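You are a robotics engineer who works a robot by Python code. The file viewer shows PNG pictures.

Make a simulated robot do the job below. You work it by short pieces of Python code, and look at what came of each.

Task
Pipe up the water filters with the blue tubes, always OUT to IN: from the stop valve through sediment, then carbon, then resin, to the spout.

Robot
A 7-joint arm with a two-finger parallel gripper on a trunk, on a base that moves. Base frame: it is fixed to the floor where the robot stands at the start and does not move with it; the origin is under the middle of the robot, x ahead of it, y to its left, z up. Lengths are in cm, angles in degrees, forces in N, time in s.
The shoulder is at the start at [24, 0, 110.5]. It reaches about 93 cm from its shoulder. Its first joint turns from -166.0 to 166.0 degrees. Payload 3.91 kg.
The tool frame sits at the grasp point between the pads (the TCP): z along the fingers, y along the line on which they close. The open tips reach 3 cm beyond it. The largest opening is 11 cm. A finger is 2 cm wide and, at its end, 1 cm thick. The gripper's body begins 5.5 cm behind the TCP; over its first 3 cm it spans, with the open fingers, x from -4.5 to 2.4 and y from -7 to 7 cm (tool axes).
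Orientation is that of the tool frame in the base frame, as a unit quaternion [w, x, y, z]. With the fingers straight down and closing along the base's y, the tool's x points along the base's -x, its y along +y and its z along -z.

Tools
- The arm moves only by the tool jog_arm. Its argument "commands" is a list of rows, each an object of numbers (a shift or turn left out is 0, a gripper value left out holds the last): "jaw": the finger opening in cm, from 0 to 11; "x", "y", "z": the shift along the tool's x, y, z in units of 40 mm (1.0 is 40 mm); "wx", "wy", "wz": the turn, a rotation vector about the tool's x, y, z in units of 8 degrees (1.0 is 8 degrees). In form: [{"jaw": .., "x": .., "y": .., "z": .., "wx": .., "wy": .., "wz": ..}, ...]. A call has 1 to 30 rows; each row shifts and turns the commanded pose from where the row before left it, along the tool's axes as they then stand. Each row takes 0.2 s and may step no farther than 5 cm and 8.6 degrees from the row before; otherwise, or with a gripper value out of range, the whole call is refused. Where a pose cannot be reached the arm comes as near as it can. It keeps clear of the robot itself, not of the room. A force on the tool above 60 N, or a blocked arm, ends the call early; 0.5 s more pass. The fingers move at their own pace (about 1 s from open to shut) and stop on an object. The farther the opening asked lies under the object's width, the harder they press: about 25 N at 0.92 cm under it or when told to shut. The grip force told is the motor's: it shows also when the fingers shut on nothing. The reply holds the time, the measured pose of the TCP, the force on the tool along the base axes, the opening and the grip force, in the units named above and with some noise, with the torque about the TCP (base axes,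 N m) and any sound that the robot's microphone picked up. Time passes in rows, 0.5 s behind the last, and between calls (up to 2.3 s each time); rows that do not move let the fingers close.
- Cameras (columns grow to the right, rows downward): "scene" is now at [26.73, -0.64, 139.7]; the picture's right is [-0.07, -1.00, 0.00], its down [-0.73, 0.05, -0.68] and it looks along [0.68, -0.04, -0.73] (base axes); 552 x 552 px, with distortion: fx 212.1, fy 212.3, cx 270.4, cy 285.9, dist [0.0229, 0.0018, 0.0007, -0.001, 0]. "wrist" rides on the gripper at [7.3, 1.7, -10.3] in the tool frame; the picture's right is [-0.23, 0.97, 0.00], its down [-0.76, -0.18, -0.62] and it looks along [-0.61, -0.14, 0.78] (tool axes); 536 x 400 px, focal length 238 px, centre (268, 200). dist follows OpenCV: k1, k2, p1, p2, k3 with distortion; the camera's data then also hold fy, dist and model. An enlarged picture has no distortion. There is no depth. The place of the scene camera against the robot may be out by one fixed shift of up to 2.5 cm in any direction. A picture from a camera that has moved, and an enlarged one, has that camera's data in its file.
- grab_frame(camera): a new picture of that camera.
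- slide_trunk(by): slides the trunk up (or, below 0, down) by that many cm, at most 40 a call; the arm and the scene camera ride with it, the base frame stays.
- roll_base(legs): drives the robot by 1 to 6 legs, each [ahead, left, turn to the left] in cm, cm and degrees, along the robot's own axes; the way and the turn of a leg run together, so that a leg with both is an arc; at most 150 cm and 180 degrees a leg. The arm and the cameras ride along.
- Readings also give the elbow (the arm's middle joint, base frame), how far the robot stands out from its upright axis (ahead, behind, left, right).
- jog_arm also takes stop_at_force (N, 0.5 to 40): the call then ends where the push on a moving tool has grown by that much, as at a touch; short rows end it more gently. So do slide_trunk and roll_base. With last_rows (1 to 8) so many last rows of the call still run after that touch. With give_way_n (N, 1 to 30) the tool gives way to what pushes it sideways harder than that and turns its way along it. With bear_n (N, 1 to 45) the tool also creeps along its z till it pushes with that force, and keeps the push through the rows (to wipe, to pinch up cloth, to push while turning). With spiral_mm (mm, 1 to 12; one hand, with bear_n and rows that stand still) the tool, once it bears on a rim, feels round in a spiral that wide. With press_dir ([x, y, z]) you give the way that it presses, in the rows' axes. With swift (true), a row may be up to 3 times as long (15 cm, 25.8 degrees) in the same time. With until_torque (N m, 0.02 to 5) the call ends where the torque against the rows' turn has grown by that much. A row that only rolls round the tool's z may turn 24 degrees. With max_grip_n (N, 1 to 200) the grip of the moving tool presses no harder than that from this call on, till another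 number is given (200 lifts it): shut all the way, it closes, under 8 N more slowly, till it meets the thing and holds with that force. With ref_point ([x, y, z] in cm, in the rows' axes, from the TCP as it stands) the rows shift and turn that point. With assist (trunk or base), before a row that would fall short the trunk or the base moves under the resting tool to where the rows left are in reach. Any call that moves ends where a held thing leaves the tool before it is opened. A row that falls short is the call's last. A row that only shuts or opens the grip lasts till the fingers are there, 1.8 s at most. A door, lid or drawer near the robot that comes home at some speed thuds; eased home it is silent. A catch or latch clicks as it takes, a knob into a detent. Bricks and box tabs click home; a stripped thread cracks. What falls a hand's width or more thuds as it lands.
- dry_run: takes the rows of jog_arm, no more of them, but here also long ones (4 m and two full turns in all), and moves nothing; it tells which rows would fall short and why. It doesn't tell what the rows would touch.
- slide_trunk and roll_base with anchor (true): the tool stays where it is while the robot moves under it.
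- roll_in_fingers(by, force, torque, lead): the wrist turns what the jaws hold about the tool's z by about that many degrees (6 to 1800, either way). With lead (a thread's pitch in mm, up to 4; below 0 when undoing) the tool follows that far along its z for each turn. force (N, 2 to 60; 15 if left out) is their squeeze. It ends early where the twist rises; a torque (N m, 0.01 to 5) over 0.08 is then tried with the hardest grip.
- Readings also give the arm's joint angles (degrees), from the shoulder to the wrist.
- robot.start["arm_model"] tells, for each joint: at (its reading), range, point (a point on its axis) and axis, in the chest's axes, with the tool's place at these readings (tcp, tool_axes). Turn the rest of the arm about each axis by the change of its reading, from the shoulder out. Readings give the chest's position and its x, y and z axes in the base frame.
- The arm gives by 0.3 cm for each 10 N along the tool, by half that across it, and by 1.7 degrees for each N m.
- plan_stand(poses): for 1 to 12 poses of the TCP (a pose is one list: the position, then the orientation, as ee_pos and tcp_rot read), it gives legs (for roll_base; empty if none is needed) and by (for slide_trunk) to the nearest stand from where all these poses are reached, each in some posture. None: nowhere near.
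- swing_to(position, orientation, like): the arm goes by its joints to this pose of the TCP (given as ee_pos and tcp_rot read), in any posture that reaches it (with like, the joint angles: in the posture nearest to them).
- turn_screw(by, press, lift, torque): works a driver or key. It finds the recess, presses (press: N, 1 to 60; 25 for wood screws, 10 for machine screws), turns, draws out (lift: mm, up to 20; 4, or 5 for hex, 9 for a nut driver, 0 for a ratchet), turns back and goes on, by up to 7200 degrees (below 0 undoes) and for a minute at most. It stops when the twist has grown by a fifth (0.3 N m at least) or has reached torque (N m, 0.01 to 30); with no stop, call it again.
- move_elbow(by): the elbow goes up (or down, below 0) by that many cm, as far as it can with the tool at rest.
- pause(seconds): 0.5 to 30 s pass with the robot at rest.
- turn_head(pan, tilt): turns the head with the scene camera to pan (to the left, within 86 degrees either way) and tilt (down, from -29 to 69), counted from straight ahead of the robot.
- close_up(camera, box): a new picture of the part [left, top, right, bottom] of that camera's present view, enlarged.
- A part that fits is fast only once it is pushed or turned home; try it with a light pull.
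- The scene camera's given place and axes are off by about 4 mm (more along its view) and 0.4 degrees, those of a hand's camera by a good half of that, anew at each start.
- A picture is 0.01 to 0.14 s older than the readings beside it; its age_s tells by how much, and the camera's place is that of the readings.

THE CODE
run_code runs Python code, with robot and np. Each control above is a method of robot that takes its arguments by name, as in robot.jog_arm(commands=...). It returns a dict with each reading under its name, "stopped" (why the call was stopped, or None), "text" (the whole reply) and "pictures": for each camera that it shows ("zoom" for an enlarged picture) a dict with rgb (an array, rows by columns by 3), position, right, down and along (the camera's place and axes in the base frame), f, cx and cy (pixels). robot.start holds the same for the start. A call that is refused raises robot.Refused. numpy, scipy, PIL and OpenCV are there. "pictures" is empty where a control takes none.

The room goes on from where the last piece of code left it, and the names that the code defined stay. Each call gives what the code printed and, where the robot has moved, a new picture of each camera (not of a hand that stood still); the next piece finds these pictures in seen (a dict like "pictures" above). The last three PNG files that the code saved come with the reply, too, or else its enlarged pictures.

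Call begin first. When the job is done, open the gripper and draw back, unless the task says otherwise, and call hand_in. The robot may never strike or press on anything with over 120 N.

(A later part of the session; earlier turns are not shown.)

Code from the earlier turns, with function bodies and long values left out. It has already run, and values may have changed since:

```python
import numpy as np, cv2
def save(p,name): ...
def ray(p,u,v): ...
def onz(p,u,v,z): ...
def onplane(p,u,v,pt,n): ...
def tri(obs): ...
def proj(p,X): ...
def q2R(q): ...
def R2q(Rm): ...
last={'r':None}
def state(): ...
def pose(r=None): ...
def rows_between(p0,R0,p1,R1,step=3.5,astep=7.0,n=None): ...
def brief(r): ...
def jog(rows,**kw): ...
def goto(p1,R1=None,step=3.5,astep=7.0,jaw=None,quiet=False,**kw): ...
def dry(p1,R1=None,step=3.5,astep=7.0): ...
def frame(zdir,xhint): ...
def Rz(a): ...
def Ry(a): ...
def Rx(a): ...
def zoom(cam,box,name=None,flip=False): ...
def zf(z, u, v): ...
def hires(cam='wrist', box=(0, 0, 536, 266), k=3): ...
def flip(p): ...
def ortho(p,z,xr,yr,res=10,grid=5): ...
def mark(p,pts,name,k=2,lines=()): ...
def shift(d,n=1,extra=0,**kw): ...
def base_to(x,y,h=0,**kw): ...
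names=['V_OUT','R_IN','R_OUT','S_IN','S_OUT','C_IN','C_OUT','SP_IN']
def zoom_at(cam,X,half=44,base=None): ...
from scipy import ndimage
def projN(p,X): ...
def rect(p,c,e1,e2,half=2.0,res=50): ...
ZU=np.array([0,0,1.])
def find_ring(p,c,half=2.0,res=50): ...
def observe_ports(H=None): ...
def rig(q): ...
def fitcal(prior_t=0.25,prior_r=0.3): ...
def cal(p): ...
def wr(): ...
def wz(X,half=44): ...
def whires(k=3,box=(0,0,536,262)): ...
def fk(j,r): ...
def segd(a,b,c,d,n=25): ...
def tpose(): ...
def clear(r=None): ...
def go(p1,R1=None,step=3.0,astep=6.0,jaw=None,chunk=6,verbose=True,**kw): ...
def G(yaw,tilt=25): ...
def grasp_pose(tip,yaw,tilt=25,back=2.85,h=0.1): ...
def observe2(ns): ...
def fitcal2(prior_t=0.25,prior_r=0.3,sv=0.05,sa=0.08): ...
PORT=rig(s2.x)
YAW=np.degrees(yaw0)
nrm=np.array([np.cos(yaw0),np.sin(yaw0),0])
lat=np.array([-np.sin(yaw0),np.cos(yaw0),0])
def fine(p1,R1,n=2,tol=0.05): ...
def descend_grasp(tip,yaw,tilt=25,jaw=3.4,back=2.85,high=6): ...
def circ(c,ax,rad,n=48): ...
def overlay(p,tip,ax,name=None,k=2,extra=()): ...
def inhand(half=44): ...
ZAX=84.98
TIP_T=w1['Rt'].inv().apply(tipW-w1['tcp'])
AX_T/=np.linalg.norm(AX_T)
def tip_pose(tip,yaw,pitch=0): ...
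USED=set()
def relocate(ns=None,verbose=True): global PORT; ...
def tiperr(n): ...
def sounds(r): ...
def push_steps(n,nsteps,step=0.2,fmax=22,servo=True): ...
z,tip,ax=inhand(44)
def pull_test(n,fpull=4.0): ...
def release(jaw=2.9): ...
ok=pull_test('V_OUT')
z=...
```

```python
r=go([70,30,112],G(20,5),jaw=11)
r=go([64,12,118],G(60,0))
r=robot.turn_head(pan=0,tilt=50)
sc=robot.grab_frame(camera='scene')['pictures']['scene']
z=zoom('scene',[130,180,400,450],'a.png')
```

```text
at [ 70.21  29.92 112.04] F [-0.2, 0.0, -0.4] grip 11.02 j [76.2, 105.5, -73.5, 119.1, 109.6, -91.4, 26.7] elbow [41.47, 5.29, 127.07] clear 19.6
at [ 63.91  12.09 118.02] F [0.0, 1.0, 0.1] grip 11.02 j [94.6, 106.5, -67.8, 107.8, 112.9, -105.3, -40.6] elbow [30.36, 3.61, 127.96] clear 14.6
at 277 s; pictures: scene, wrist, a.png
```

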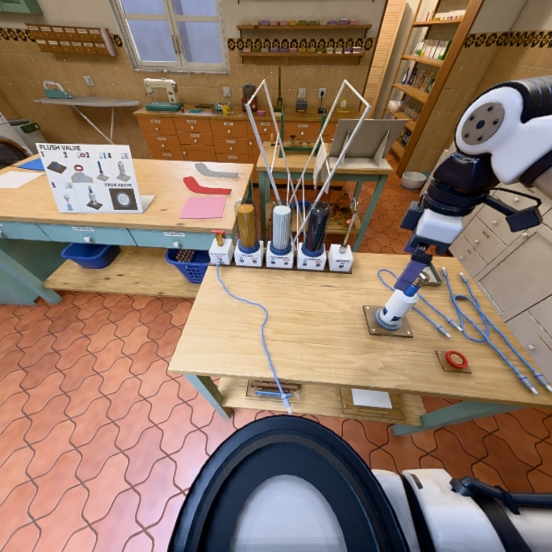

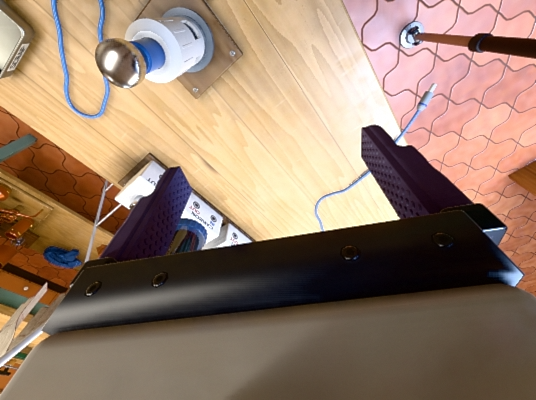

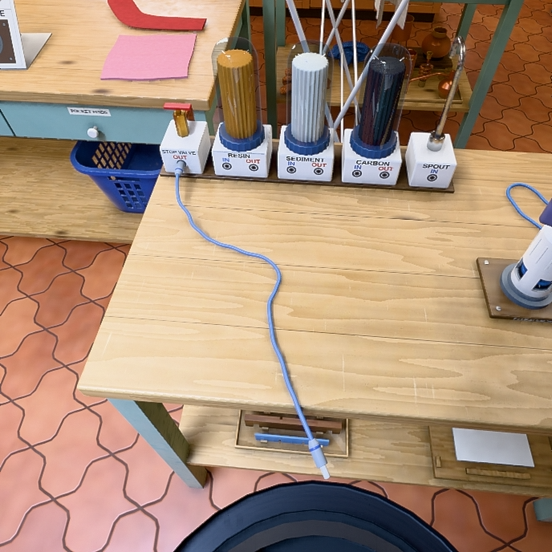

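```python
SHIFT=np.array([1.5,0.7,0.5])
def scal(p): q=dict(p); q['position']=np.asarray(p['position'])+SHIFT; return q
zs=scal(z)
for n in names[1:]:
    f=find_ring(zoom_at('scene',PORT[n]-SHIFT,46,sc) if False else scal(zoom_at('scene',PORT[n]-SHIFT,46,sc)),PORT[n],half=3.0)
    print(n,None if f is None else (f[0]-PORT[n],round(f[1],3)))
r=go([62,36,110],G(10,0),jaw=11)
H=whires(2); save(ortho(H,84.5,(40,100),(10,70),14,5),'a.png')
```

```text
R_IN (array([ 0.  ,  0.05, -0.47]), np.float64(0.938))
R_OUT (array([ 0.  ,  0.02, -0.45]), np.float64(0.937))
S_IN (array([ 0.  ,  0.04, -0.39]), np.float64(0.938))
S_OUT (array([ 0.  ,  0.05, -0.38]), np.float64(0.938))
C_IN (array([ 0.01,  0.08, -0.32]), np.float64(0.936))
C_OUT (array([ 0.01,  0.1 , -0.28]), np.float64(0.935))
SP_IN (array([ 0.01,  0.16, -0.23]), np.float64(0.936))
at [ 61.92  35.99 110.3 ] F [0.3, 0.2, -0.5] grip 11.02 j [75.6, 108.2, -71.1, 132.8, 116.3, -90.6, 50.5] elbow [41.49, 6.28, 128.66] clear 24.5
at 279 s; pictures: scene, wrist, a.png
```

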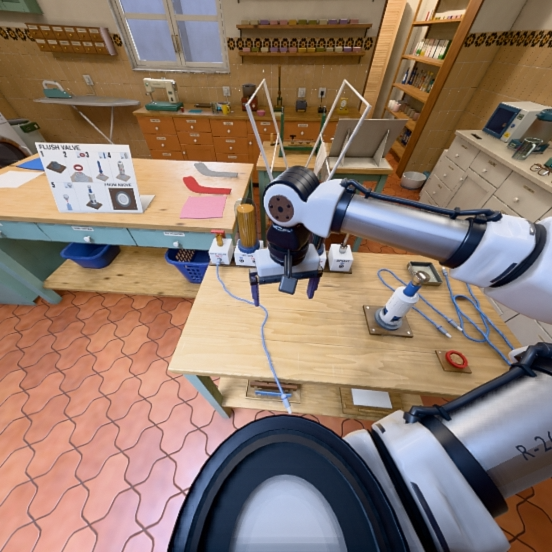

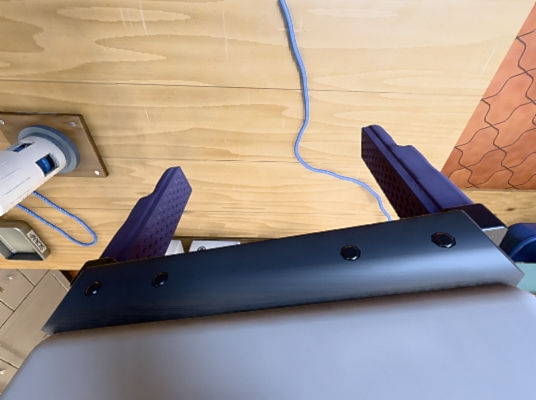

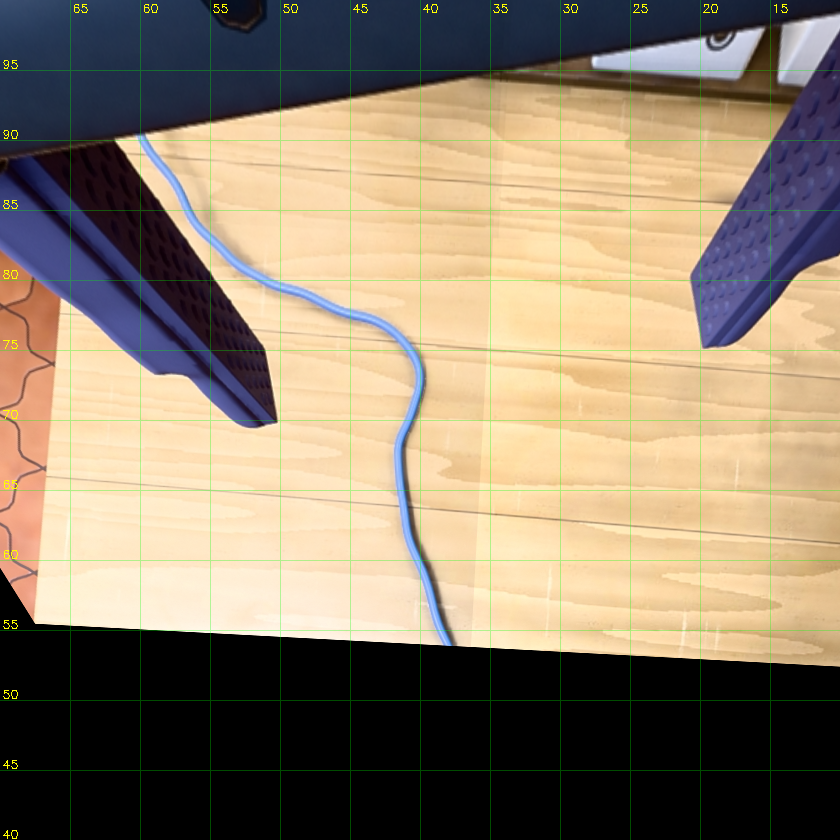

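```python
SHIFT=np.array([1.4,0.65,0.8])
base_to(4,26); r=state()
r=go([60,39,104],G(100,0),jaw=3)
r=go([56,38.7,100],G(198,0))
H=whires(2); save(ortho(H,84.5,(38,68),(22,52),20,2),'a.png')
```

```text
base [3.88, 26.5, 0.0] None
at [ 60.14  38.99 103.93] F [-0.5, -0.5, -0.1] grip 3.02 j [46.1, 98.8, -78.9, 132.6, 103.7, -92.2, -12.3] elbow [55.27, 3.18, 122.2] clear 13.1
at [ 56.08  38.82 100.18] F [-0.4, 0.5, 0.1] grip 3.02 j [46.3, 92.2, -77.9, 139.9, 100.7, -95.9, -103.6] elbow [55.39, 2.68, 116.32] clear 8.7
at 291 s; pictures: scene, wrist, a.png
```

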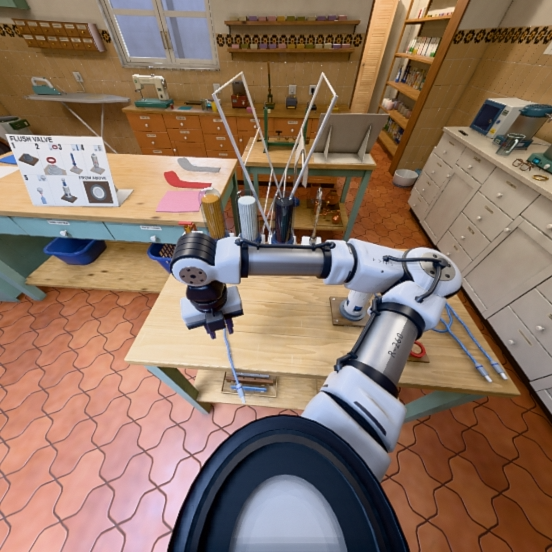

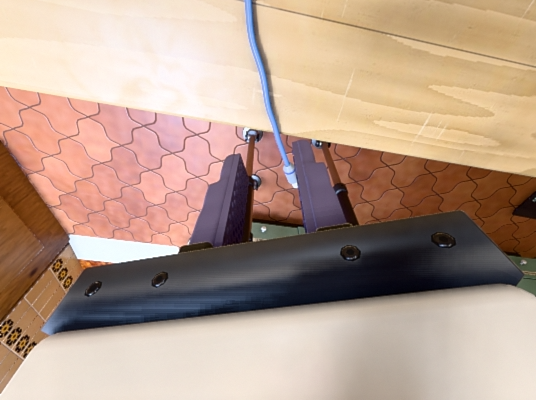

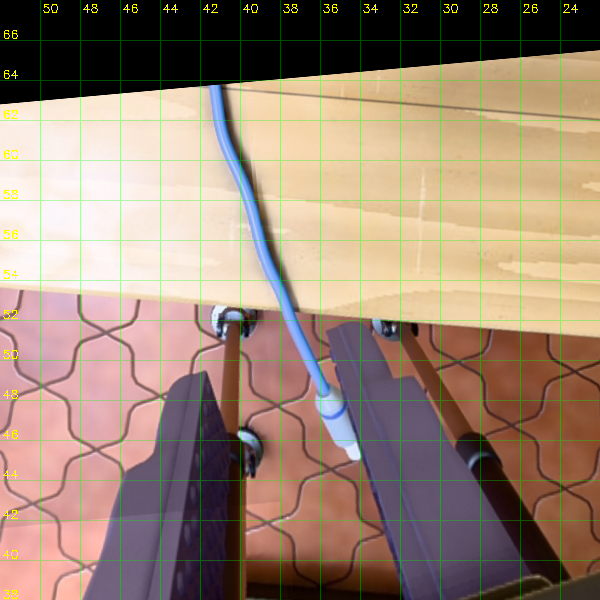

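```python
def elbow_up(target=124):
    r=last['r']
    if r['elbow'][2]<target-1.5:
        r=robot.move_elbow(by=float(target-r['elbow'][2])); last['r']=r
    print('elbow',r['elbow'],r['joint angles'],r['stopped'])
elbow_up()
Rg=G(202,0)
r=go([55.3,38.7,89.5],Rg,jaw=2.6)
p,_=tpose(); r=shift(np.array([55.3,38.7,86.7])-p,20,0,stop_at_force=3); print(r['stopped'],tpose()[0])
r=shift([0,0,0.08],1,1)
r=jog([dict(jaw=0),dict(),dict(),dict()],max_grip_n=10); brief(r)
p,Rr=tpose(); r=go(p+[1,0.3,8],Rr,step=1.0)
save(zoom_at('scene',[52,38,88],70),'a.png')
```

```text
elbow [53.51, 2.95, 124.01] [48.6, 105.5, -82.6, 139.9, 105.6, -82.7, -106.5] None
at [55.26 38.63 89.27] F [0.1, -0.3, 0.3] grip 2.61 j [45.0, 98.0, -102.5, 141.6, 85.4, -75.8, -105.2] elbow [55.78, 3.6, 119.09] clear 10.2
None [55.42 38.88 86.99]
pos [55.49 38.64 86.97] F [0.1, 0.0, -0.2] T [0.0, 0.0, -0.01] grip 0.54 10.6 stop None
  joints [43.5, 96.3, -107.1, 140.2, 81.0, -74.1, -105.0] elbow [56.38, 4.06, 117.86]
  >> mean force: [0.07, -0.02, 0.33]
  >> joints allow a turn about the tool's z of: [290.0, -70.0]
  >> stops so far: 1
at [56.43 39.17 95.02] F [0.1, -0.6, 0.6] grip 0.54 j [45.7, 101.5, -94.2, 140.2, 94.5, -78.4, -108.4] elbow [55.37, 3.64, 122.2] clear 13.2
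at 304 s; pictures: scene, wrist, a.png
```

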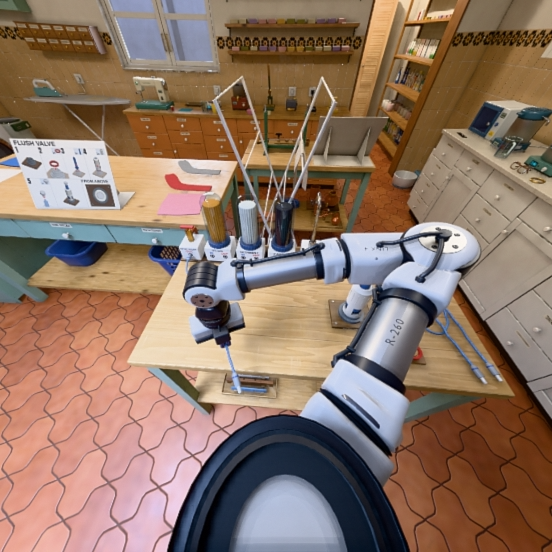

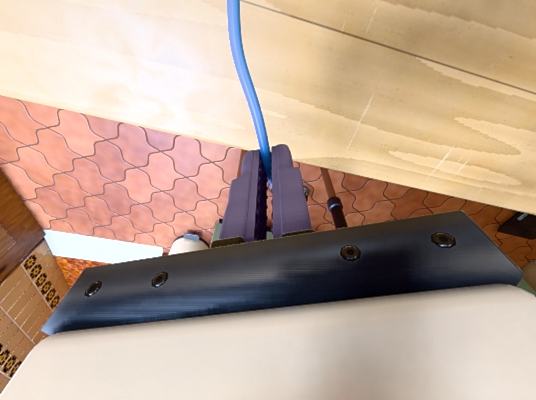

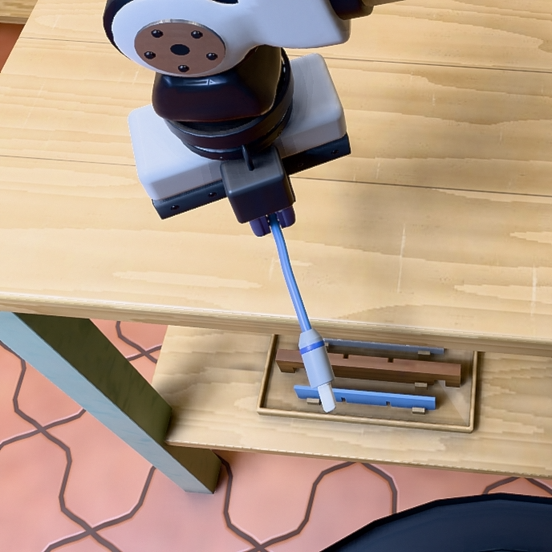

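```python
r=go([62,42,97],G(150,0),step=2,astep=5)
r=go([66,46,96],G(90,0),step=2,astep=5)
r=go([66,43,87.6],G(90,0),step=1,astep=5,stop_at_force=4)
r=jog([dict(jaw=2.6),dict(),dict()],max_grip_n=200)
p,Rr=tpose(); r=go(p+[0,0,6],Rr,step=1.5)
r=go([66,52,104],G(90,0),jaw=8)
H=whires(2); save(ortho(H,ZAX,(50,90),(30,70),16,2),'a.png')
```

```text
at [62.06 42.03 97.09] F [0.3, -0.2, 0.0] grip 0.54 j [39.6, 103.0, -94.2, 128.8, 97.8, -78.5, -61.8] elbow [57.28, 6.73, 124.49] clear 13.8
at [66.05 45.94 96.05] F [0.1, -0.4, 0.0] grip 0.54 j [31.3, 105.1, -98.5, 118.8, 99.4, -75.5, -4.5] elbow [59.48, 11.37, 124.79] clear 14.8
at [66.25 43.   87.83] F [0.4, -0.4, 0.4] grip 0.54 j [33.1, 98.9, -108.3, 119.5, 88.7, -69.7, -4.6] elbow [59.9, 9.61, 120.54] clear 10.9
at [66.12 42.99 93.7 ] F [0.1, 0.0, -0.8] grip 2.55 j [35.1, 103.9, -101.6, 121.0, 96.2, -73.0, -6.2] elbow [58.85, 8.82, 124.35] clear 13.9
at [ 65.93  52.05 103.95] F [0.5, 0.1, 0.1] grip 7.99 j [22.9, 107.5, -89.5, 110.9, 107.0, -84.4, -2.5] elbow [61.15, 16.26, 127.06] clear 18.4
at 319 s; pictures: scene, wrist, a.png
```

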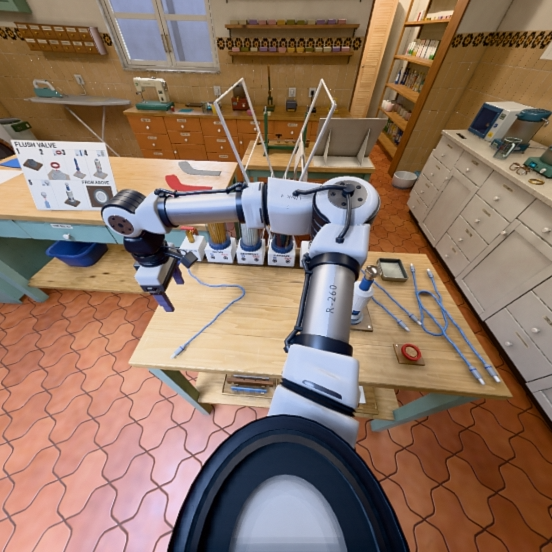

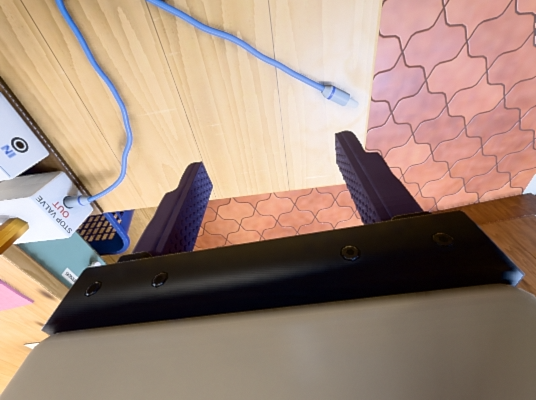

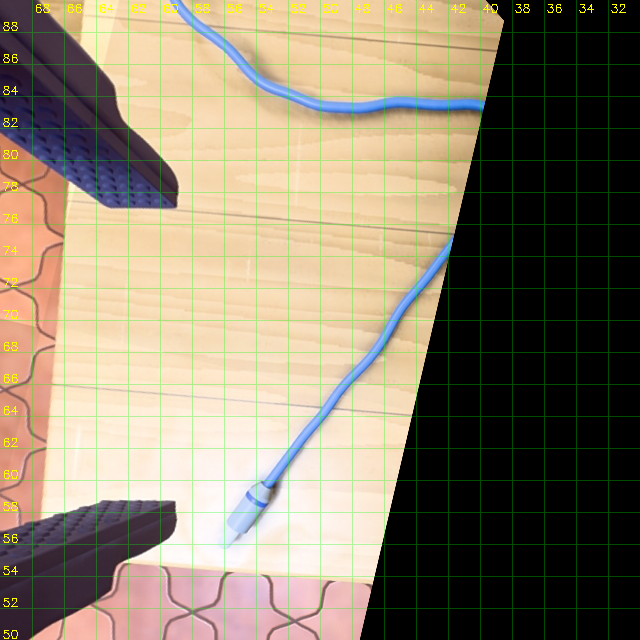

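```python
def look_plug(c,yaw,h=97,name='a.png',jaw=5):
    d=np.array([np.cos(np.radians(yaw)),np.sin(np.radians(yaw)),0]); c=np.array([c[0],c[1],ZAX])
    r=go(np.array([c[0],c[1],h])+d*1.0,G(yaw,0),jaw=jaw)
    return plug_view(c,name)
def plug_view(c,name='a.png'):
    c=np.array([c[0],c[1],ZAX]); w=wz(c,half=70); cx,cy=round(c[0]),round(c[1])
    im=ortho(w,ZAX,(cx-4,cx+4),(cy-4,cy+4),80,0)
    est=fit_plug(im,cx+4,cy+4,80)
    im=ortho(w,ZAX,(cx-4,cx+4),(cy-4,cy+4),80,1)
    if est is not None:
        tip,yw=est; d=np.array([np.cos(np.radians(yw)),np.sin(np.radians(yw))]); n_=np.array([-d[1],d[0]])
        pts=[tip-d*s_+n_*r_ for s_,r_ in OUTL]
        cv2.polylines(im,[np.array([[((cy+4)-q[1])*80,((cx+4)-q[0])*80] for q in pts]).round().astype(np.int32)],True,(255,0,0),1)
        print('plug tip',tip,'yaw',round(yw,1))
    save(im,name); return est
half_=[(0,0.3),(0.15,0.4),(1.5,0.4),(1.5,0.75),(4.12,0.75),(4.78,0.45),(4.78,0.3),(5.5,0.3)]
OUTL=half_+[(a,-b) for a,b in half_[::-1]]
def fit_plug(im,x1,y1,res):
    f=im.astype(float); br=(f[...,2]-f[...,0])/(f.sum(2)+30)
    valid=f.sum(2)>30
    band=(br>0.2)&(f[...,1]<0.62*f[...,2])
    lab,n=ndimage.label(band)
    if n==0: return None
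    wood=np.median(br[valid]); g=np.clip((br-wood)/max(0.02,(0.03-wood)),0,1)
    g=ndimage.gaussian_filter(g,1.5)
    ss=np.linspace(0.2,4.0,30); rad=np.where(ss<1.5,0.4,0.75)
    ins=np.r_[np.c_[ss,rad-0.07],np.c_[ss,-rad+0.07],[[0.07,-0.2],[0.07,0],[0.07,0.2]],[[1.57,0.55],[1.57,-0.55],[1.57,0.65],[1.57,-0.65]]]
    outs=np.r_[np.c_[ss,rad+0.07],np.c_[ss,-rad-0.07],[[-0.07,-0.2],[-0.07,0],[-0.07,0.2]],[[1.43,0.55],[1.43,-0.55],[1.43,0.65],[1.43,-0.65]]]
    bb=ndimage.gaussian_filter(band.astype(float),4); bp=np.c_[np.full(9,3.72),np.linspace(-0.6,0.6,9)]
    def samp(img,P,q):
        d=np.array([np.cos(q[2]),np.sin(q[2])]); n_=np.array([-d[1],d[0]]); X=q[:2]-P[:,:1]*d+P[:,1:]*n_
        return ndimage.map_coordinates(img,[(x1-X[:,0])*res,(y1-X[:,1])*res],order=1,mode='nearest')
    def cost(q): return -(samp(g,ins,q).mean()-samp(g,outs,q).mean()+0.5*samp(bb,bp,q).mean())
    from scipy.optimize import minimize
    best=None; sizes=ndimage.sum(band,lab,range(1,n+1))
    for k in np.argsort(-sizes)[:3]:
        cy_,cx_=ndimage.center_of_mass(lab==k+1); c=np.array([x1-cy_/res,y1-cx_/res])
        cands=sorted([(cost(np.r_[c+3.72*np.array([np.cos(a),np.sin(a)]),a]),a) for a in np.radians(np.arange(0,360,2))])[:3]
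        for _,a in cands:
            q0=np.r_[c+3.72*np.array([np.cos(a),np.sin(a)]),a]
            o=minimize(cost,q0,method='Nelder-Mead',options=dict(initial_simplex=q0+np.r_[[[0,0,0]],np.diag([0.1,0.1,0.03])],xatol=0.003,fatol=1e-4))
            if best is None or o.fun<best.fun: best=o
    print('score',round(-best.fun,2)); return best.x[:2],np.degrees(best.x[2])
est=look_plug([58,55],146)
```

```text
at [57.14 55.59 96.98] F [-0.4, 0.3, 0.3] grip 4.99 j [15.8, 99.4, -93.3, 121.7, 96.1, -82.2, -40.9] elbow [63.14, 20.28, 121.84] clear 16.5
score 0.9
plug tip [55.6  55.95] yaw 144.1
at 322 s; pictures: scene, wrist, a.png
```

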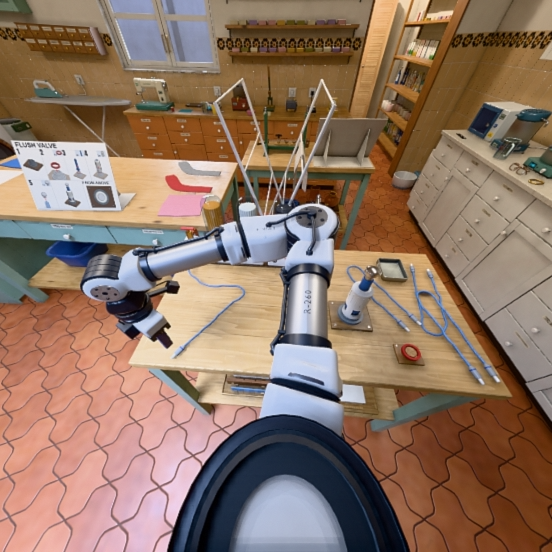

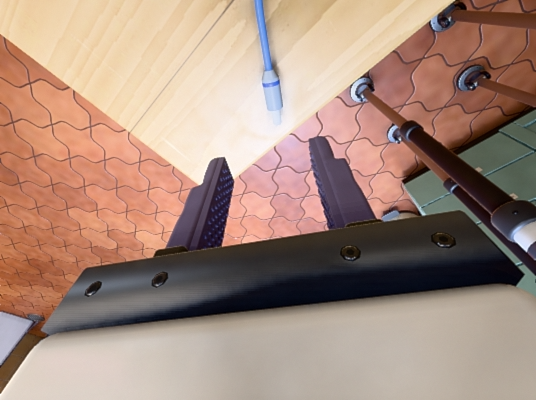

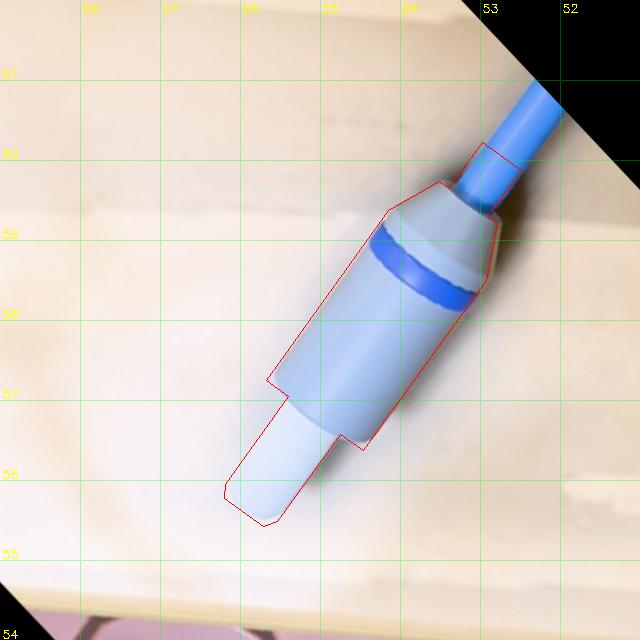

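```python
TIP_REF=TIP_T.copy(); AX_REF=AX_T.copy()
def grab(est,adj=0.08,tilt=25):
    global TIP_T,AX_T
    tip,yw=est; d=np.array([np.cos(np.radians(yw)),np.sin(np.radians(yw)),0]); tip3=np.array([tip[0],tip[1],ZAX])-d*adj
    pg,Rg=descend_grasp(tip3,yw,tilt)
    r=shift([0,0,0.04],1,1)
    r=jog([dict(jaw=1.9)],max_grip_n=200); r=jog([dict(jaw=0),dict(),dict(),dict()]); print('grip',r['grip_width'],r['grip_force'],r['mean force'])
    p,Rr=tpose(); print('tip in hand by plan',Rr.inv().apply(tip3-p))
    TIP_T=TIP_REF.copy(); AX_T=Rr.inv().apply(d); AX_T[1]=0; AX_T/=np.linalg.norm(AX_T)
    r=go(p+[0,0,5],Rr,step=1.5)
    z,tip,ax=inhand(44); overlay(flip(z),tip,ax,'a.png',k=2)
grab(est)
```

```text
at [59.13 53.57 93.2 ] F [0.9, -0.2, 0.1] grip 3.4 j [28.4, 84.1, -93.4, 115.8, 104.4, -75.7, -59.2] elbow [61.16, 12.43, 112.57] clear 6.6
touch [59.03 53.64 87.2 ] planned [59.   53.49 87.3 ]
grip 1.37 25.0 [0.02, -0.05, 0.15]
tip in hand by plan [-2.78  0.13  3.73]
at [59.17 53.73 92.19] F [-0.4, 0.7, 0.1] grip 1.37 j [28.2, 83.0, -94.2, 115.5, 103.0, -75.6, -59.2] elbow [61.21, 12.44, 112.06] clear 6.4
at 333 s; pictures: scene, wrist, a.png
```

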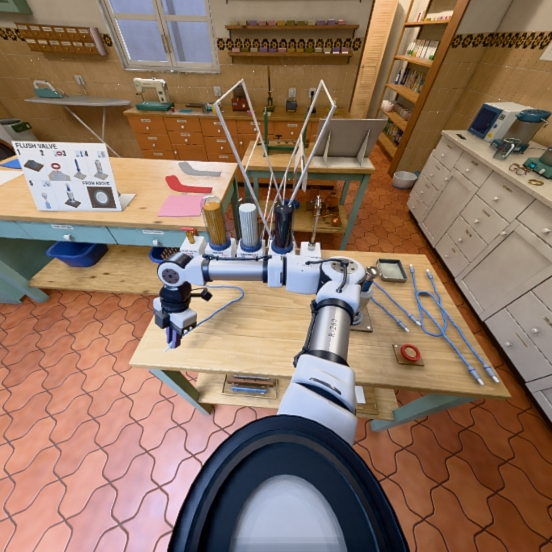

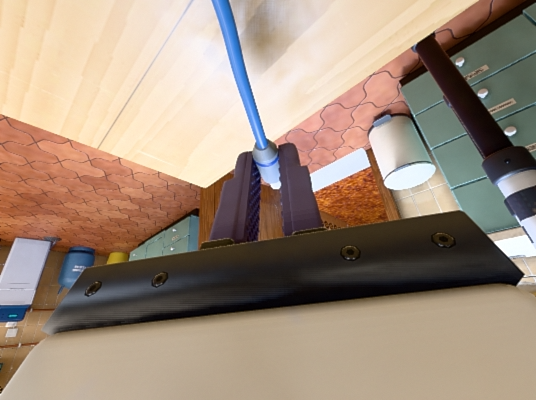

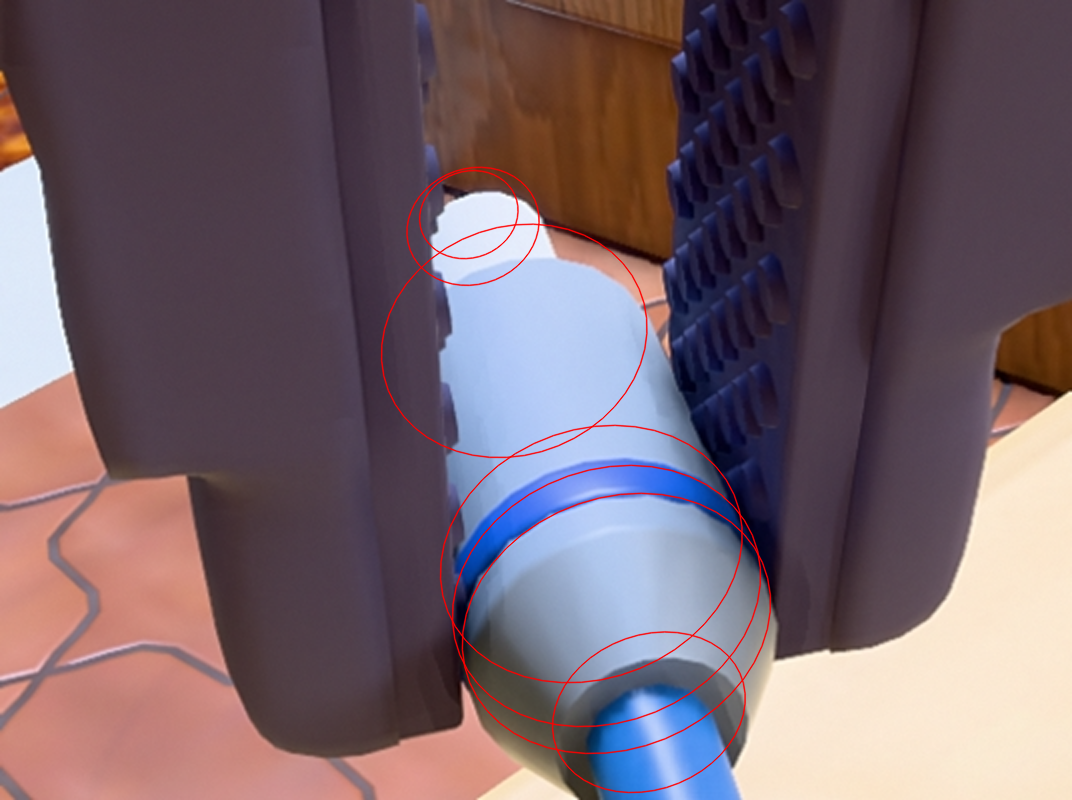

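```python
from scipy.optimize import minimize
def fit_inhand(show=True):
    global TIP_T,AX_T
    z,tip,ax=inhand(44); f=np.asarray(z['rgb']).astype(float)
    f=np.stack([ndimage.gaussian_filter(f[...,i],1.0) for i in range(3)],-1)
    Rt,tcp=z['Rt'],z['tcp']; tilt0=np.arctan2(AX_REF[2],-AX_REF[0])
    arcs=[(0.0,0.0,None),(1.5,0.75,(-25,45)),(3.57,0.765,(-40,45)),(3.88,0.765,(-40,45)),(4.72,0.46,(-60,40)),(0.13,0.4,(-20,25))]
    def geo(q):
        t=tilt0+np.radians(q[2]); a=np.array([-np.cos(t),0,np.sin(t)]); u=np.array([-np.sin(t),0,-np.cos(t)])
        a0=AX_REF; u0=np.array([-np.sin(tilt0),0,-np.cos(tilt0)])
        g=TIP_REF-a0*3.0+a0*q[0]+u0*q[1]+np.array([0,q[3],0])
        return g+a*3.0,a,u
    def score(q):
        tp,a,u=geo(q); tot=0
        for s_,rad,rg in arcs[1:]:
            th=np.radians(np.linspace(rg[0],rg[1],25))[:,None]; dr=np.cos(th)*u+np.sin(th)*np.array([0,-1.,0]); vals=[]
            for dd in (-0.018,0.018):
                X=tcp+Rt.apply(tp-a*s_+(rad+dd)*dr); uu,vv=projN(z,X)
                vals.append(np.stack([ndimage.map_coordinates(f[...,i],[vv,uu],order=1,mode='nearest') for i in range(3)],-1))
            tot+=np.sqrt(np.linalg.norm((vals[0]-vals[1]).mean(0)))
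        return tot
    def cost(q): return -score(q)+0.5*((q[1]/0.06)**2+(q[2]/3.0)**2+(q[3]/0.03)**2)*0.5
    c=sorted([(cost([a_,0,p_,0]),a_,p_) for a_ in np.arange(-0.9,0.9,0.03) for p_ in (-6,-4,-2,-1,0,1,2,4,6)])[:3]; best=None
    for _,a_,p_ in c:
        q0=np.array([a_,0,p_,0.]); o=minimize(cost,q0,method='Nelder-Mead',options=dict(initial_simplex=q0+np.r_[np.zeros((1,4)),np.diag([0.04,0.03,0.7,0.015])]))
        if best is None or o.fun<best.fun: best=o
    TIP_T,AX_T,_=geo(best.x); print('inhand axial,up,pitch,y',best.x,'score',round(score(best.x),1),'TIP_T',TIP_T)
    if show: overlay(flip(z),tcp+Rt.apply(TIP_T),Rt.apply(AX_T),'b.png',k=1)
fit_inhand()
elbow_up(123)
r=go(*tip_pose([66,58,93],100),step=2,astep=4)
r=go(*tip_pose([78,52,94],40),step=2,astep=4)
r=go(*tip_pose([87,42,93],5),step=2,astep=4)
```

```text
inhand axial,up,pitch,y [-0.2  -0.07  0.12  0.02] score 49.1 TIP_T [-2.66  0.03  3.76]
elbow [61.91, 14.36, 121.72] [25.2, 99.7, -105.5, 115.4, 116.1, -59.3, -65.5] None
at [66.63 53.76 95.06] F [-0.7, 0.4, 0.0] grip 1.37 j [28.9, 108.5, -107.4, 115.3, 111.7, -43.4, -24.6] elbow [60.03, 12.58, 127.15] clear 17.2
at [75.   49.57 96.1 ] F [-0.3, 0.8, -0.2] grip 1.37 j [31.8, 108.1, -105.6, 116.5, 79.0, -50.3, 51.0] elbow [58.93, 11.18, 127.25] clear 16.7
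at [83.01 41.73 95.4 ] F [-0.2, 0.2, -0.4] grip 1.38 j [32.0, 108.5, -109.2, 106.5, 77.2, -58.5, 76.5] elbow [58.79, 10.97, 127.28] clear 16.7
at 346 s; pictures: scene, wrist, b.png
```

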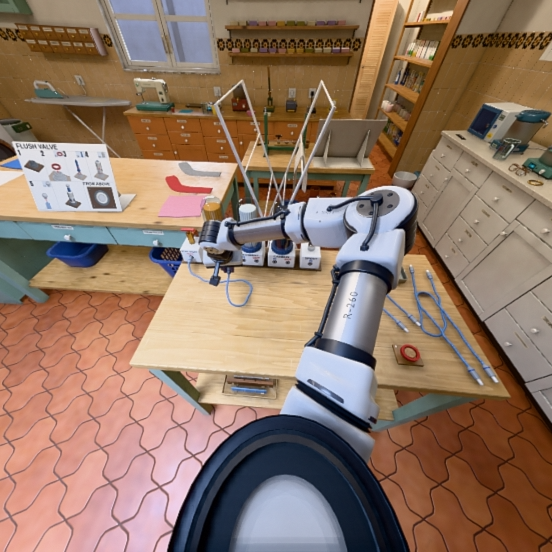

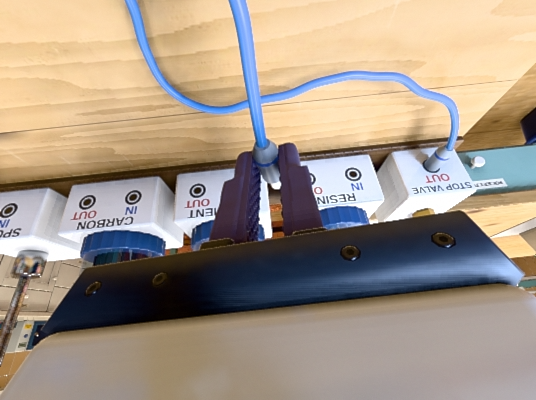

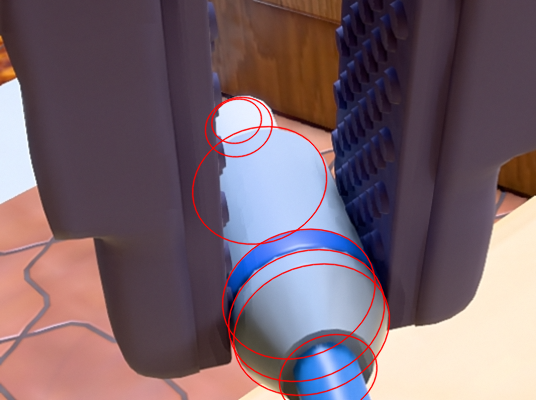

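```python
def approach(n):
    r=go(*tip_pose(PORT[n]-nrm*3.5+[0,0,1.5],YAW),step=2,astep=4,stop_at_force=6)
    r=go(*tip_pose(PORT[n]-nrm*2.5,YAW),step=1,astep=4,stop_at_force=6,verbose=False)
    relocate(); fit_inhand(False)
    fine(*tip_pose(PORT[n]-nrm*0.6,YAW),n=1)
    for i in range(3):
        relocate(verbose=(i==0)); e,a=tiperr(n); print('err',e,a)
        if np.hypot(e[1],e[2])<0.06 or i==2: break
        r=shift(-0.8*(lat*e[1]+ZU*e[2]),1,2)
    z,tip,ax=inhand(44); overlay(flip(z),tip,ax,'a.png',k=1,extra=[circ(PORT[n],nrm,0.93),circ(PORT[n],nrm,0.45)])
approach('S_IN')
```

```text
at [87.67 38.82 91.7 ] F [0.1, -0.9, -1.1] grip 1.37 j [29.8, 104.1, -113.0, 97.0, 75.3, -58.8, 79.4] elbow [60.26, 11.7, 124.45] clear 14.1
rings ['R_IN', 'R_OUT', 'C_IN', 'C_OUT', 'SP_IN'] shift [-0.    0.09 -0.21] res 0.009467960060115743
inhand axial,up,pitch,y [-0.21 -0.08  0.3   0.02] score 34.0 TIP_T [-2.64  0.03  3.77]
rings ['R_IN', 'R_OUT', 'C_IN', 'C_OUT'] shift [-0.01  0.13 -0.06] res 0.019797789984687952
err [-0.57 -0.01 -0.12] [-0.34  0.14]
err [-0.58 -0.01 -0.02] [-0.31  0.1 ]
at 352 s; pictures: scene, wrist, a.png
```

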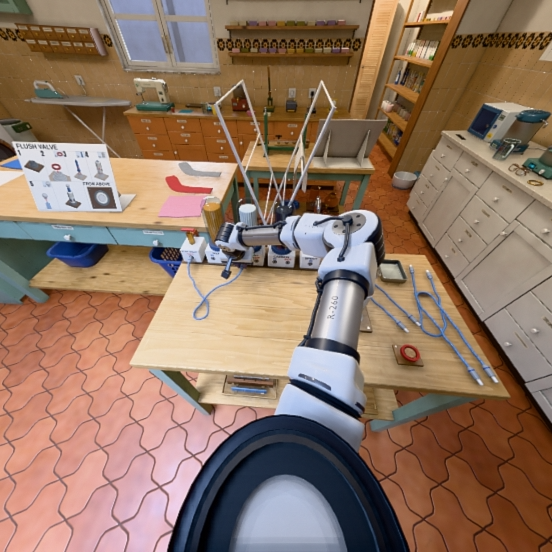

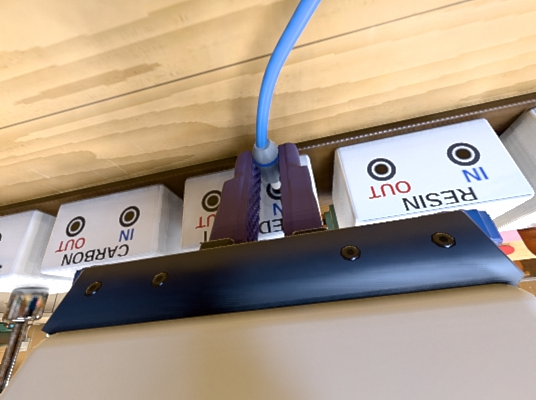

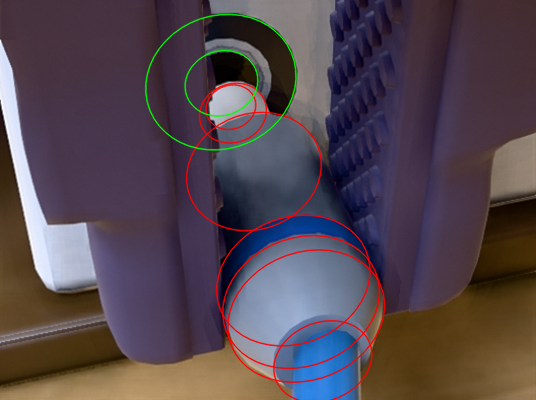

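```python
def push(n,fmax=19):
    snap=False; F=np.zeros(3); log=[]
    for i in range(26):
        e,a=tiperr(n)
        d=nrm*(0.2 if e[0]<-0.25 else 0.15)
        side=F-nrm*(F@nrm); m=np.linalg.norm(side)
        if m>1.0: d=d+side/m*min(0.05,0.012*(m-0.5))
        r=shift(d,1,3); F=np.array(r['mean force']); e,a=tiperr(n); sn=sounds(r); snap|=any('snap' in x for x in sn)
        log.append('%.2f:%.0f,%.0f,%.0f%s'%(e[0],F@nrm,F@lat,F[2],sn if sn else ''))
        if r['stopped'] or -F@nrm>fmax or (e[0]<0.45 and -F@nrm>9): break
    print(' | '.join(log)); print('final',e,'snap',snap); return snap and e[0]>1.25
def pull_test(n,fpull=3.5):
    log=[]
    for i in range(14):
        r=shift(-nrm*(0.2 if i<3 else 0.1),1,3); F=np.array(r['mean force']); e,a=tiperr(n)
        log.append('%.2f:%.1f%s'%(e[0],F@nrm,sounds(r) or ''))
        if F@nrm>fpull or e[0]<0.9: break
    ok=F@nrm>fpull and e[0]>1.15
    r=shift(nrm*min(0.3,max(0.05,(F@nrm+3)*0.025)),1,3); print('pull',' | '.join(log),' rest',r['mean force'],'ok',ok); return ok
def finish(n):
    if push(n) and pull_test(n):
        USED.add(n); release()
        p,Rr=tpose(); r=go(p+[-7,0,8],Rr)
        z=wz(PORT[n],60); save(flip(z),'a.png')
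    else:
        z,tip,ax=inhand(44); overlay(flip(z),tip,ax,'a.png',k=1,extra=[circ(PORT[n],nrm,0.93)])
finish('S_IN')
```

```text
-0.32:0,-0,-0 | -0.05:-0,0,-0 | -0.02:-0,0,0 | 0.21:-1,1,-1 | 0.34:-2,1,-1 | 0.42:-2,3,-1 | 0.44:-3,2,0 | 0.59:-3,1,-0 | 0.73:-3,0,-0 | 0.93:-4,-1,1 | 0.96:-6,0,1 | 1.02:-8,0,1 | 1.10:-10,-1,1 | 1.22:-9,-1,1 | 1.43:-9,1,1['heard: snap'] | 1.47:-10,0,0 | 1.50:-12,-0,1 | 1.55:-17,-1,1 | 1.56:-21,-1,1
final [1.56 0.22 0.06] snap True
pull 1.60:-17.2 | 1.59:-14.6 | 1.54:-7.8 | 1.54:-5.5 | 1.60:-2.7 | 1.61:-0.0 | 1.66:2.9 | 1.56:4.9  rest [0.18, 2.66, 0.41] ok True
open 2.87 [-0.06, 0.82, 0.12]
None
at [ 82.94  38.24 102.23] F [0.2, -0.2, -0.8] grip 2.87 j [38.3, 108.8, -98.2, 108.1, 79.8, -70.2, 79.3] elbow [57.15, 7.95, 127.85] clear 17.3
at 384 s; pictures: scene, wrist, a.png
```

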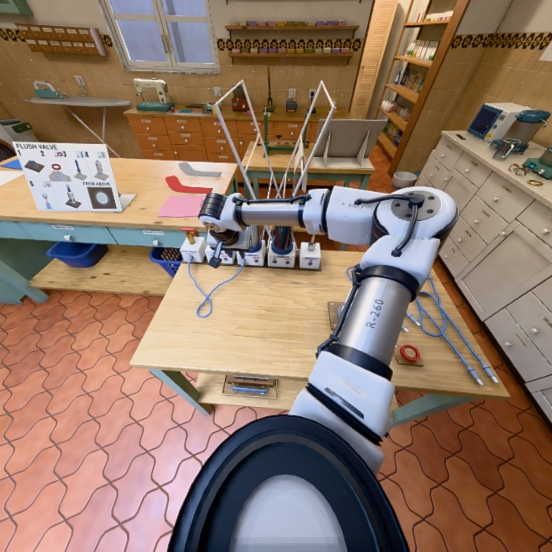

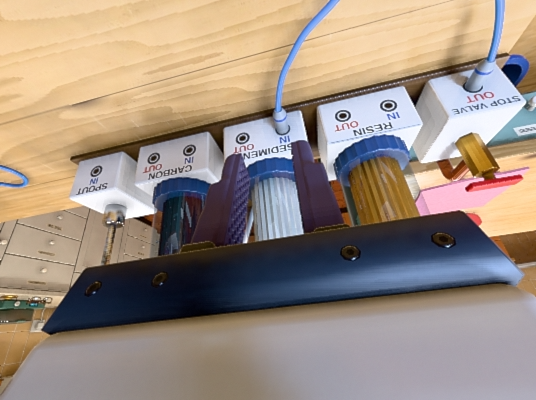

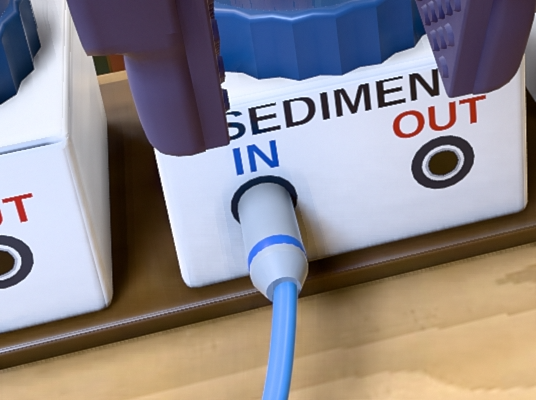

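```python
r=go([70,25,122],G(30,0),jaw=11)
r=go([66,18,124],G(0,0))
base_to(7,-4); r=state()
r=go([66,-22,118],G(0,0))
H=whires(3); save(ortho(H,84.5,(44,104),(-44,10),16,5),'a.png')
```

```text
at [ 70.03  25.29 122.19] F [0.1, -0.8, -0.2] grip 10.96 j [59.4, 110.3, -65.2, 105.6, 117.1, -106.6, 25.1] elbow [47.85, -0.6, 131.05] clear 23.8
at [ 65.97  17.77 123.86] F [0.3, 0.2, -0.6] grip 10.96 j [74.4, 113.1, -62.2, 108.4, 122.1, -106.4, 44.6] elbow [39.86, -4.17, 132.45] clear 20.7
base [7.02, -3.97, 0.5] None
at [ 66.06 -21.95 118.18] F [0.7, 0.0, -0.1] grip 10.96 j [89.4, 106.4, -65.6, 114.6, 116.0, -104.0, 32.4] elbow [34.99, -37.82, 128.26] clear 18.6
at 393 s; pictures: scene, wrist, a.png
```

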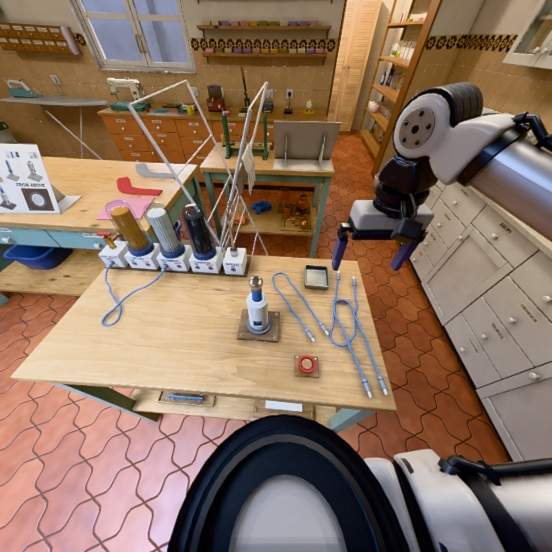

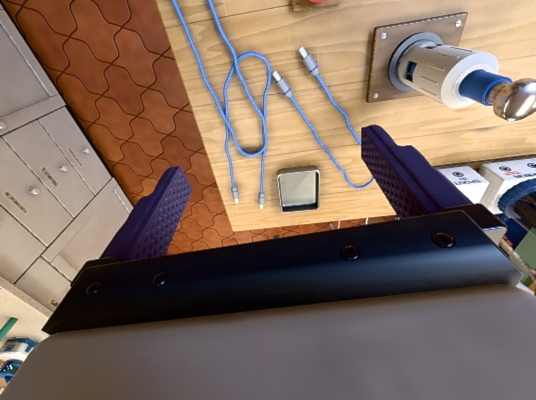

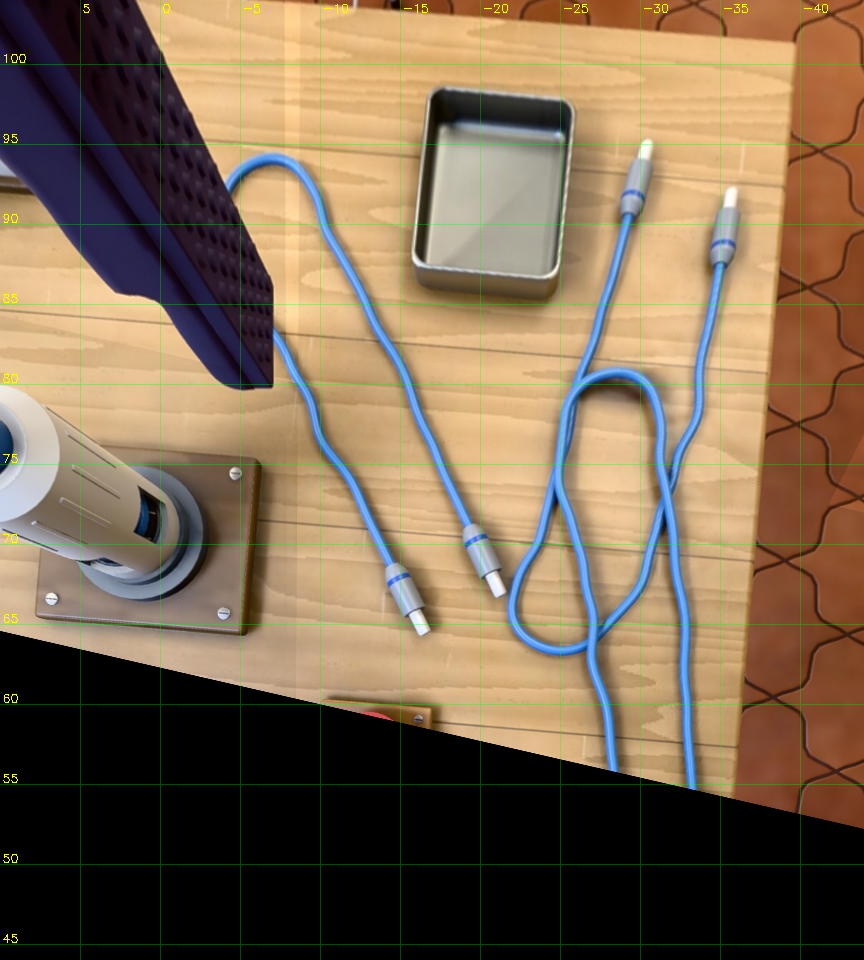

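```python
r=go([80,-14,114],G(60,0),jaw=3)
r=go([93.8,-6,98],G(114,0))
w=wz([93.8,-6,84.5],110); save(ortho(w,84.5,(88,99),(-12,-1),45,1),'a.png')
```

```text
at [ 79.93 -13.99 113.97] F [-0.8, 0.7, 0.7] grip 2.97 j [62.9, 104.0, -76.2, 97.9, 105.7, -101.5, -21.1] elbow [50.44, -33.09, 126.36] clear 12.2
at [94.23 -5.86 98.04] F [-0.1, -0.1, -0.7] grip 2.97 j [37.5, 90.3, -88.1, 70.7, 89.7, -92.1, -80.7] elbow [62.18, -22.9, 117.31] clear 11.8
at 399 s; pictures: scene, wrist, a.png
```

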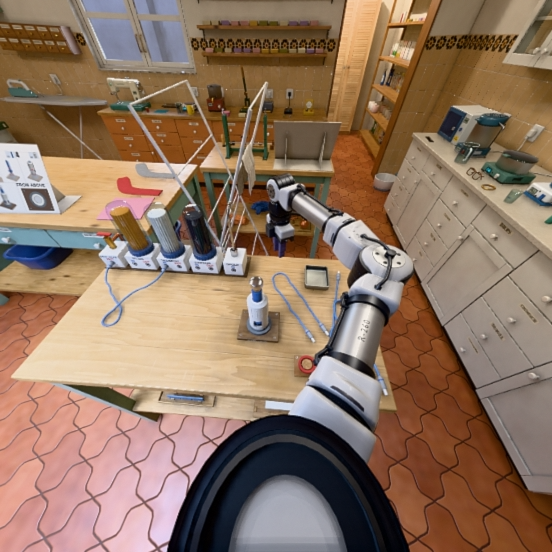

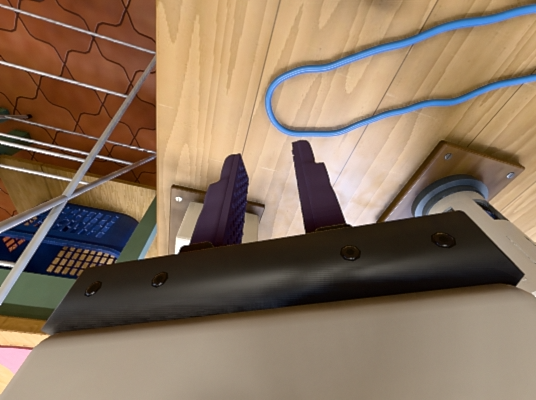

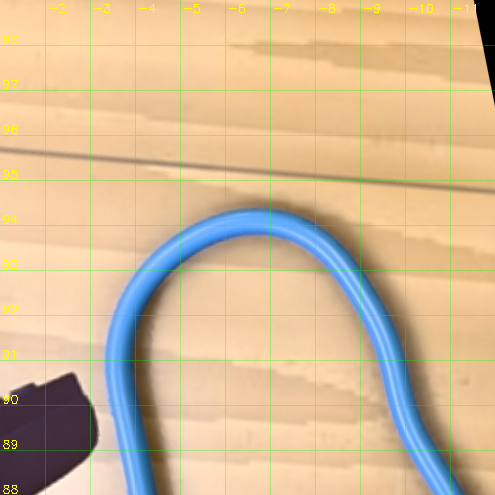

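```python
def pinch(c,yaw,zt=87.05,force=8):
    Rg=G(yaw,0); r=go([c[0],c[1],89.8],Rg,jaw=2.6); fine(np.array([c[0],c[1],89.8]),Rg,1)
    p,_=tpose(); r=shift(np.array([c[0],c[1],zt])-p,14,0,stop_at_force=3); print(r['stopped'],tpose()[0])
    if r['stopped']: r=shift([0,0,0.08],1,1)
    r=jog([dict(jaw=0),dict(),dict(),dict()],max_grip_n=force); print('grip',r['grip_width'],r['grip_force'])
elbow_up(123)
pinch([93.8,-5.6],114)
r=go([91,-7.5,100],G(114,0),step=1.5)
save(zoom('scene',[220,200,400,380]),'a.png')
```

```text
elbow [62.16, -22.09, 122.94] [36.6, 101.3, -103.4, 71.0, 105.1, -81.4, -81.9] None
at [93.93 -5.64 90.02] F [0.6, 0.0, 0.2] grip 2.58 j [35.2, 94.9, -107.7, 69.9, 101.0, -75.4, -81.3] elbow [62.79, -21.67, 119.29] clear 9.8
stopped in row 14: the force on the tool changed by as much as was asked; the commanded pose now lies on the row's line, as far along as the tool got [93.62 -5.55 87.12]
grip 0.59 8.6
at [90.83 -7.47 99.99] F [0.3, 0.5, 0.0] grip 0.55 j [42.9, 104.3, -102.0, 79.9, 106.3, -81.1, -79.0] elbow [59.56, -25.1, 125.31] clear 9.8
at 412 s; pictures: scene, wrist, a.png
```

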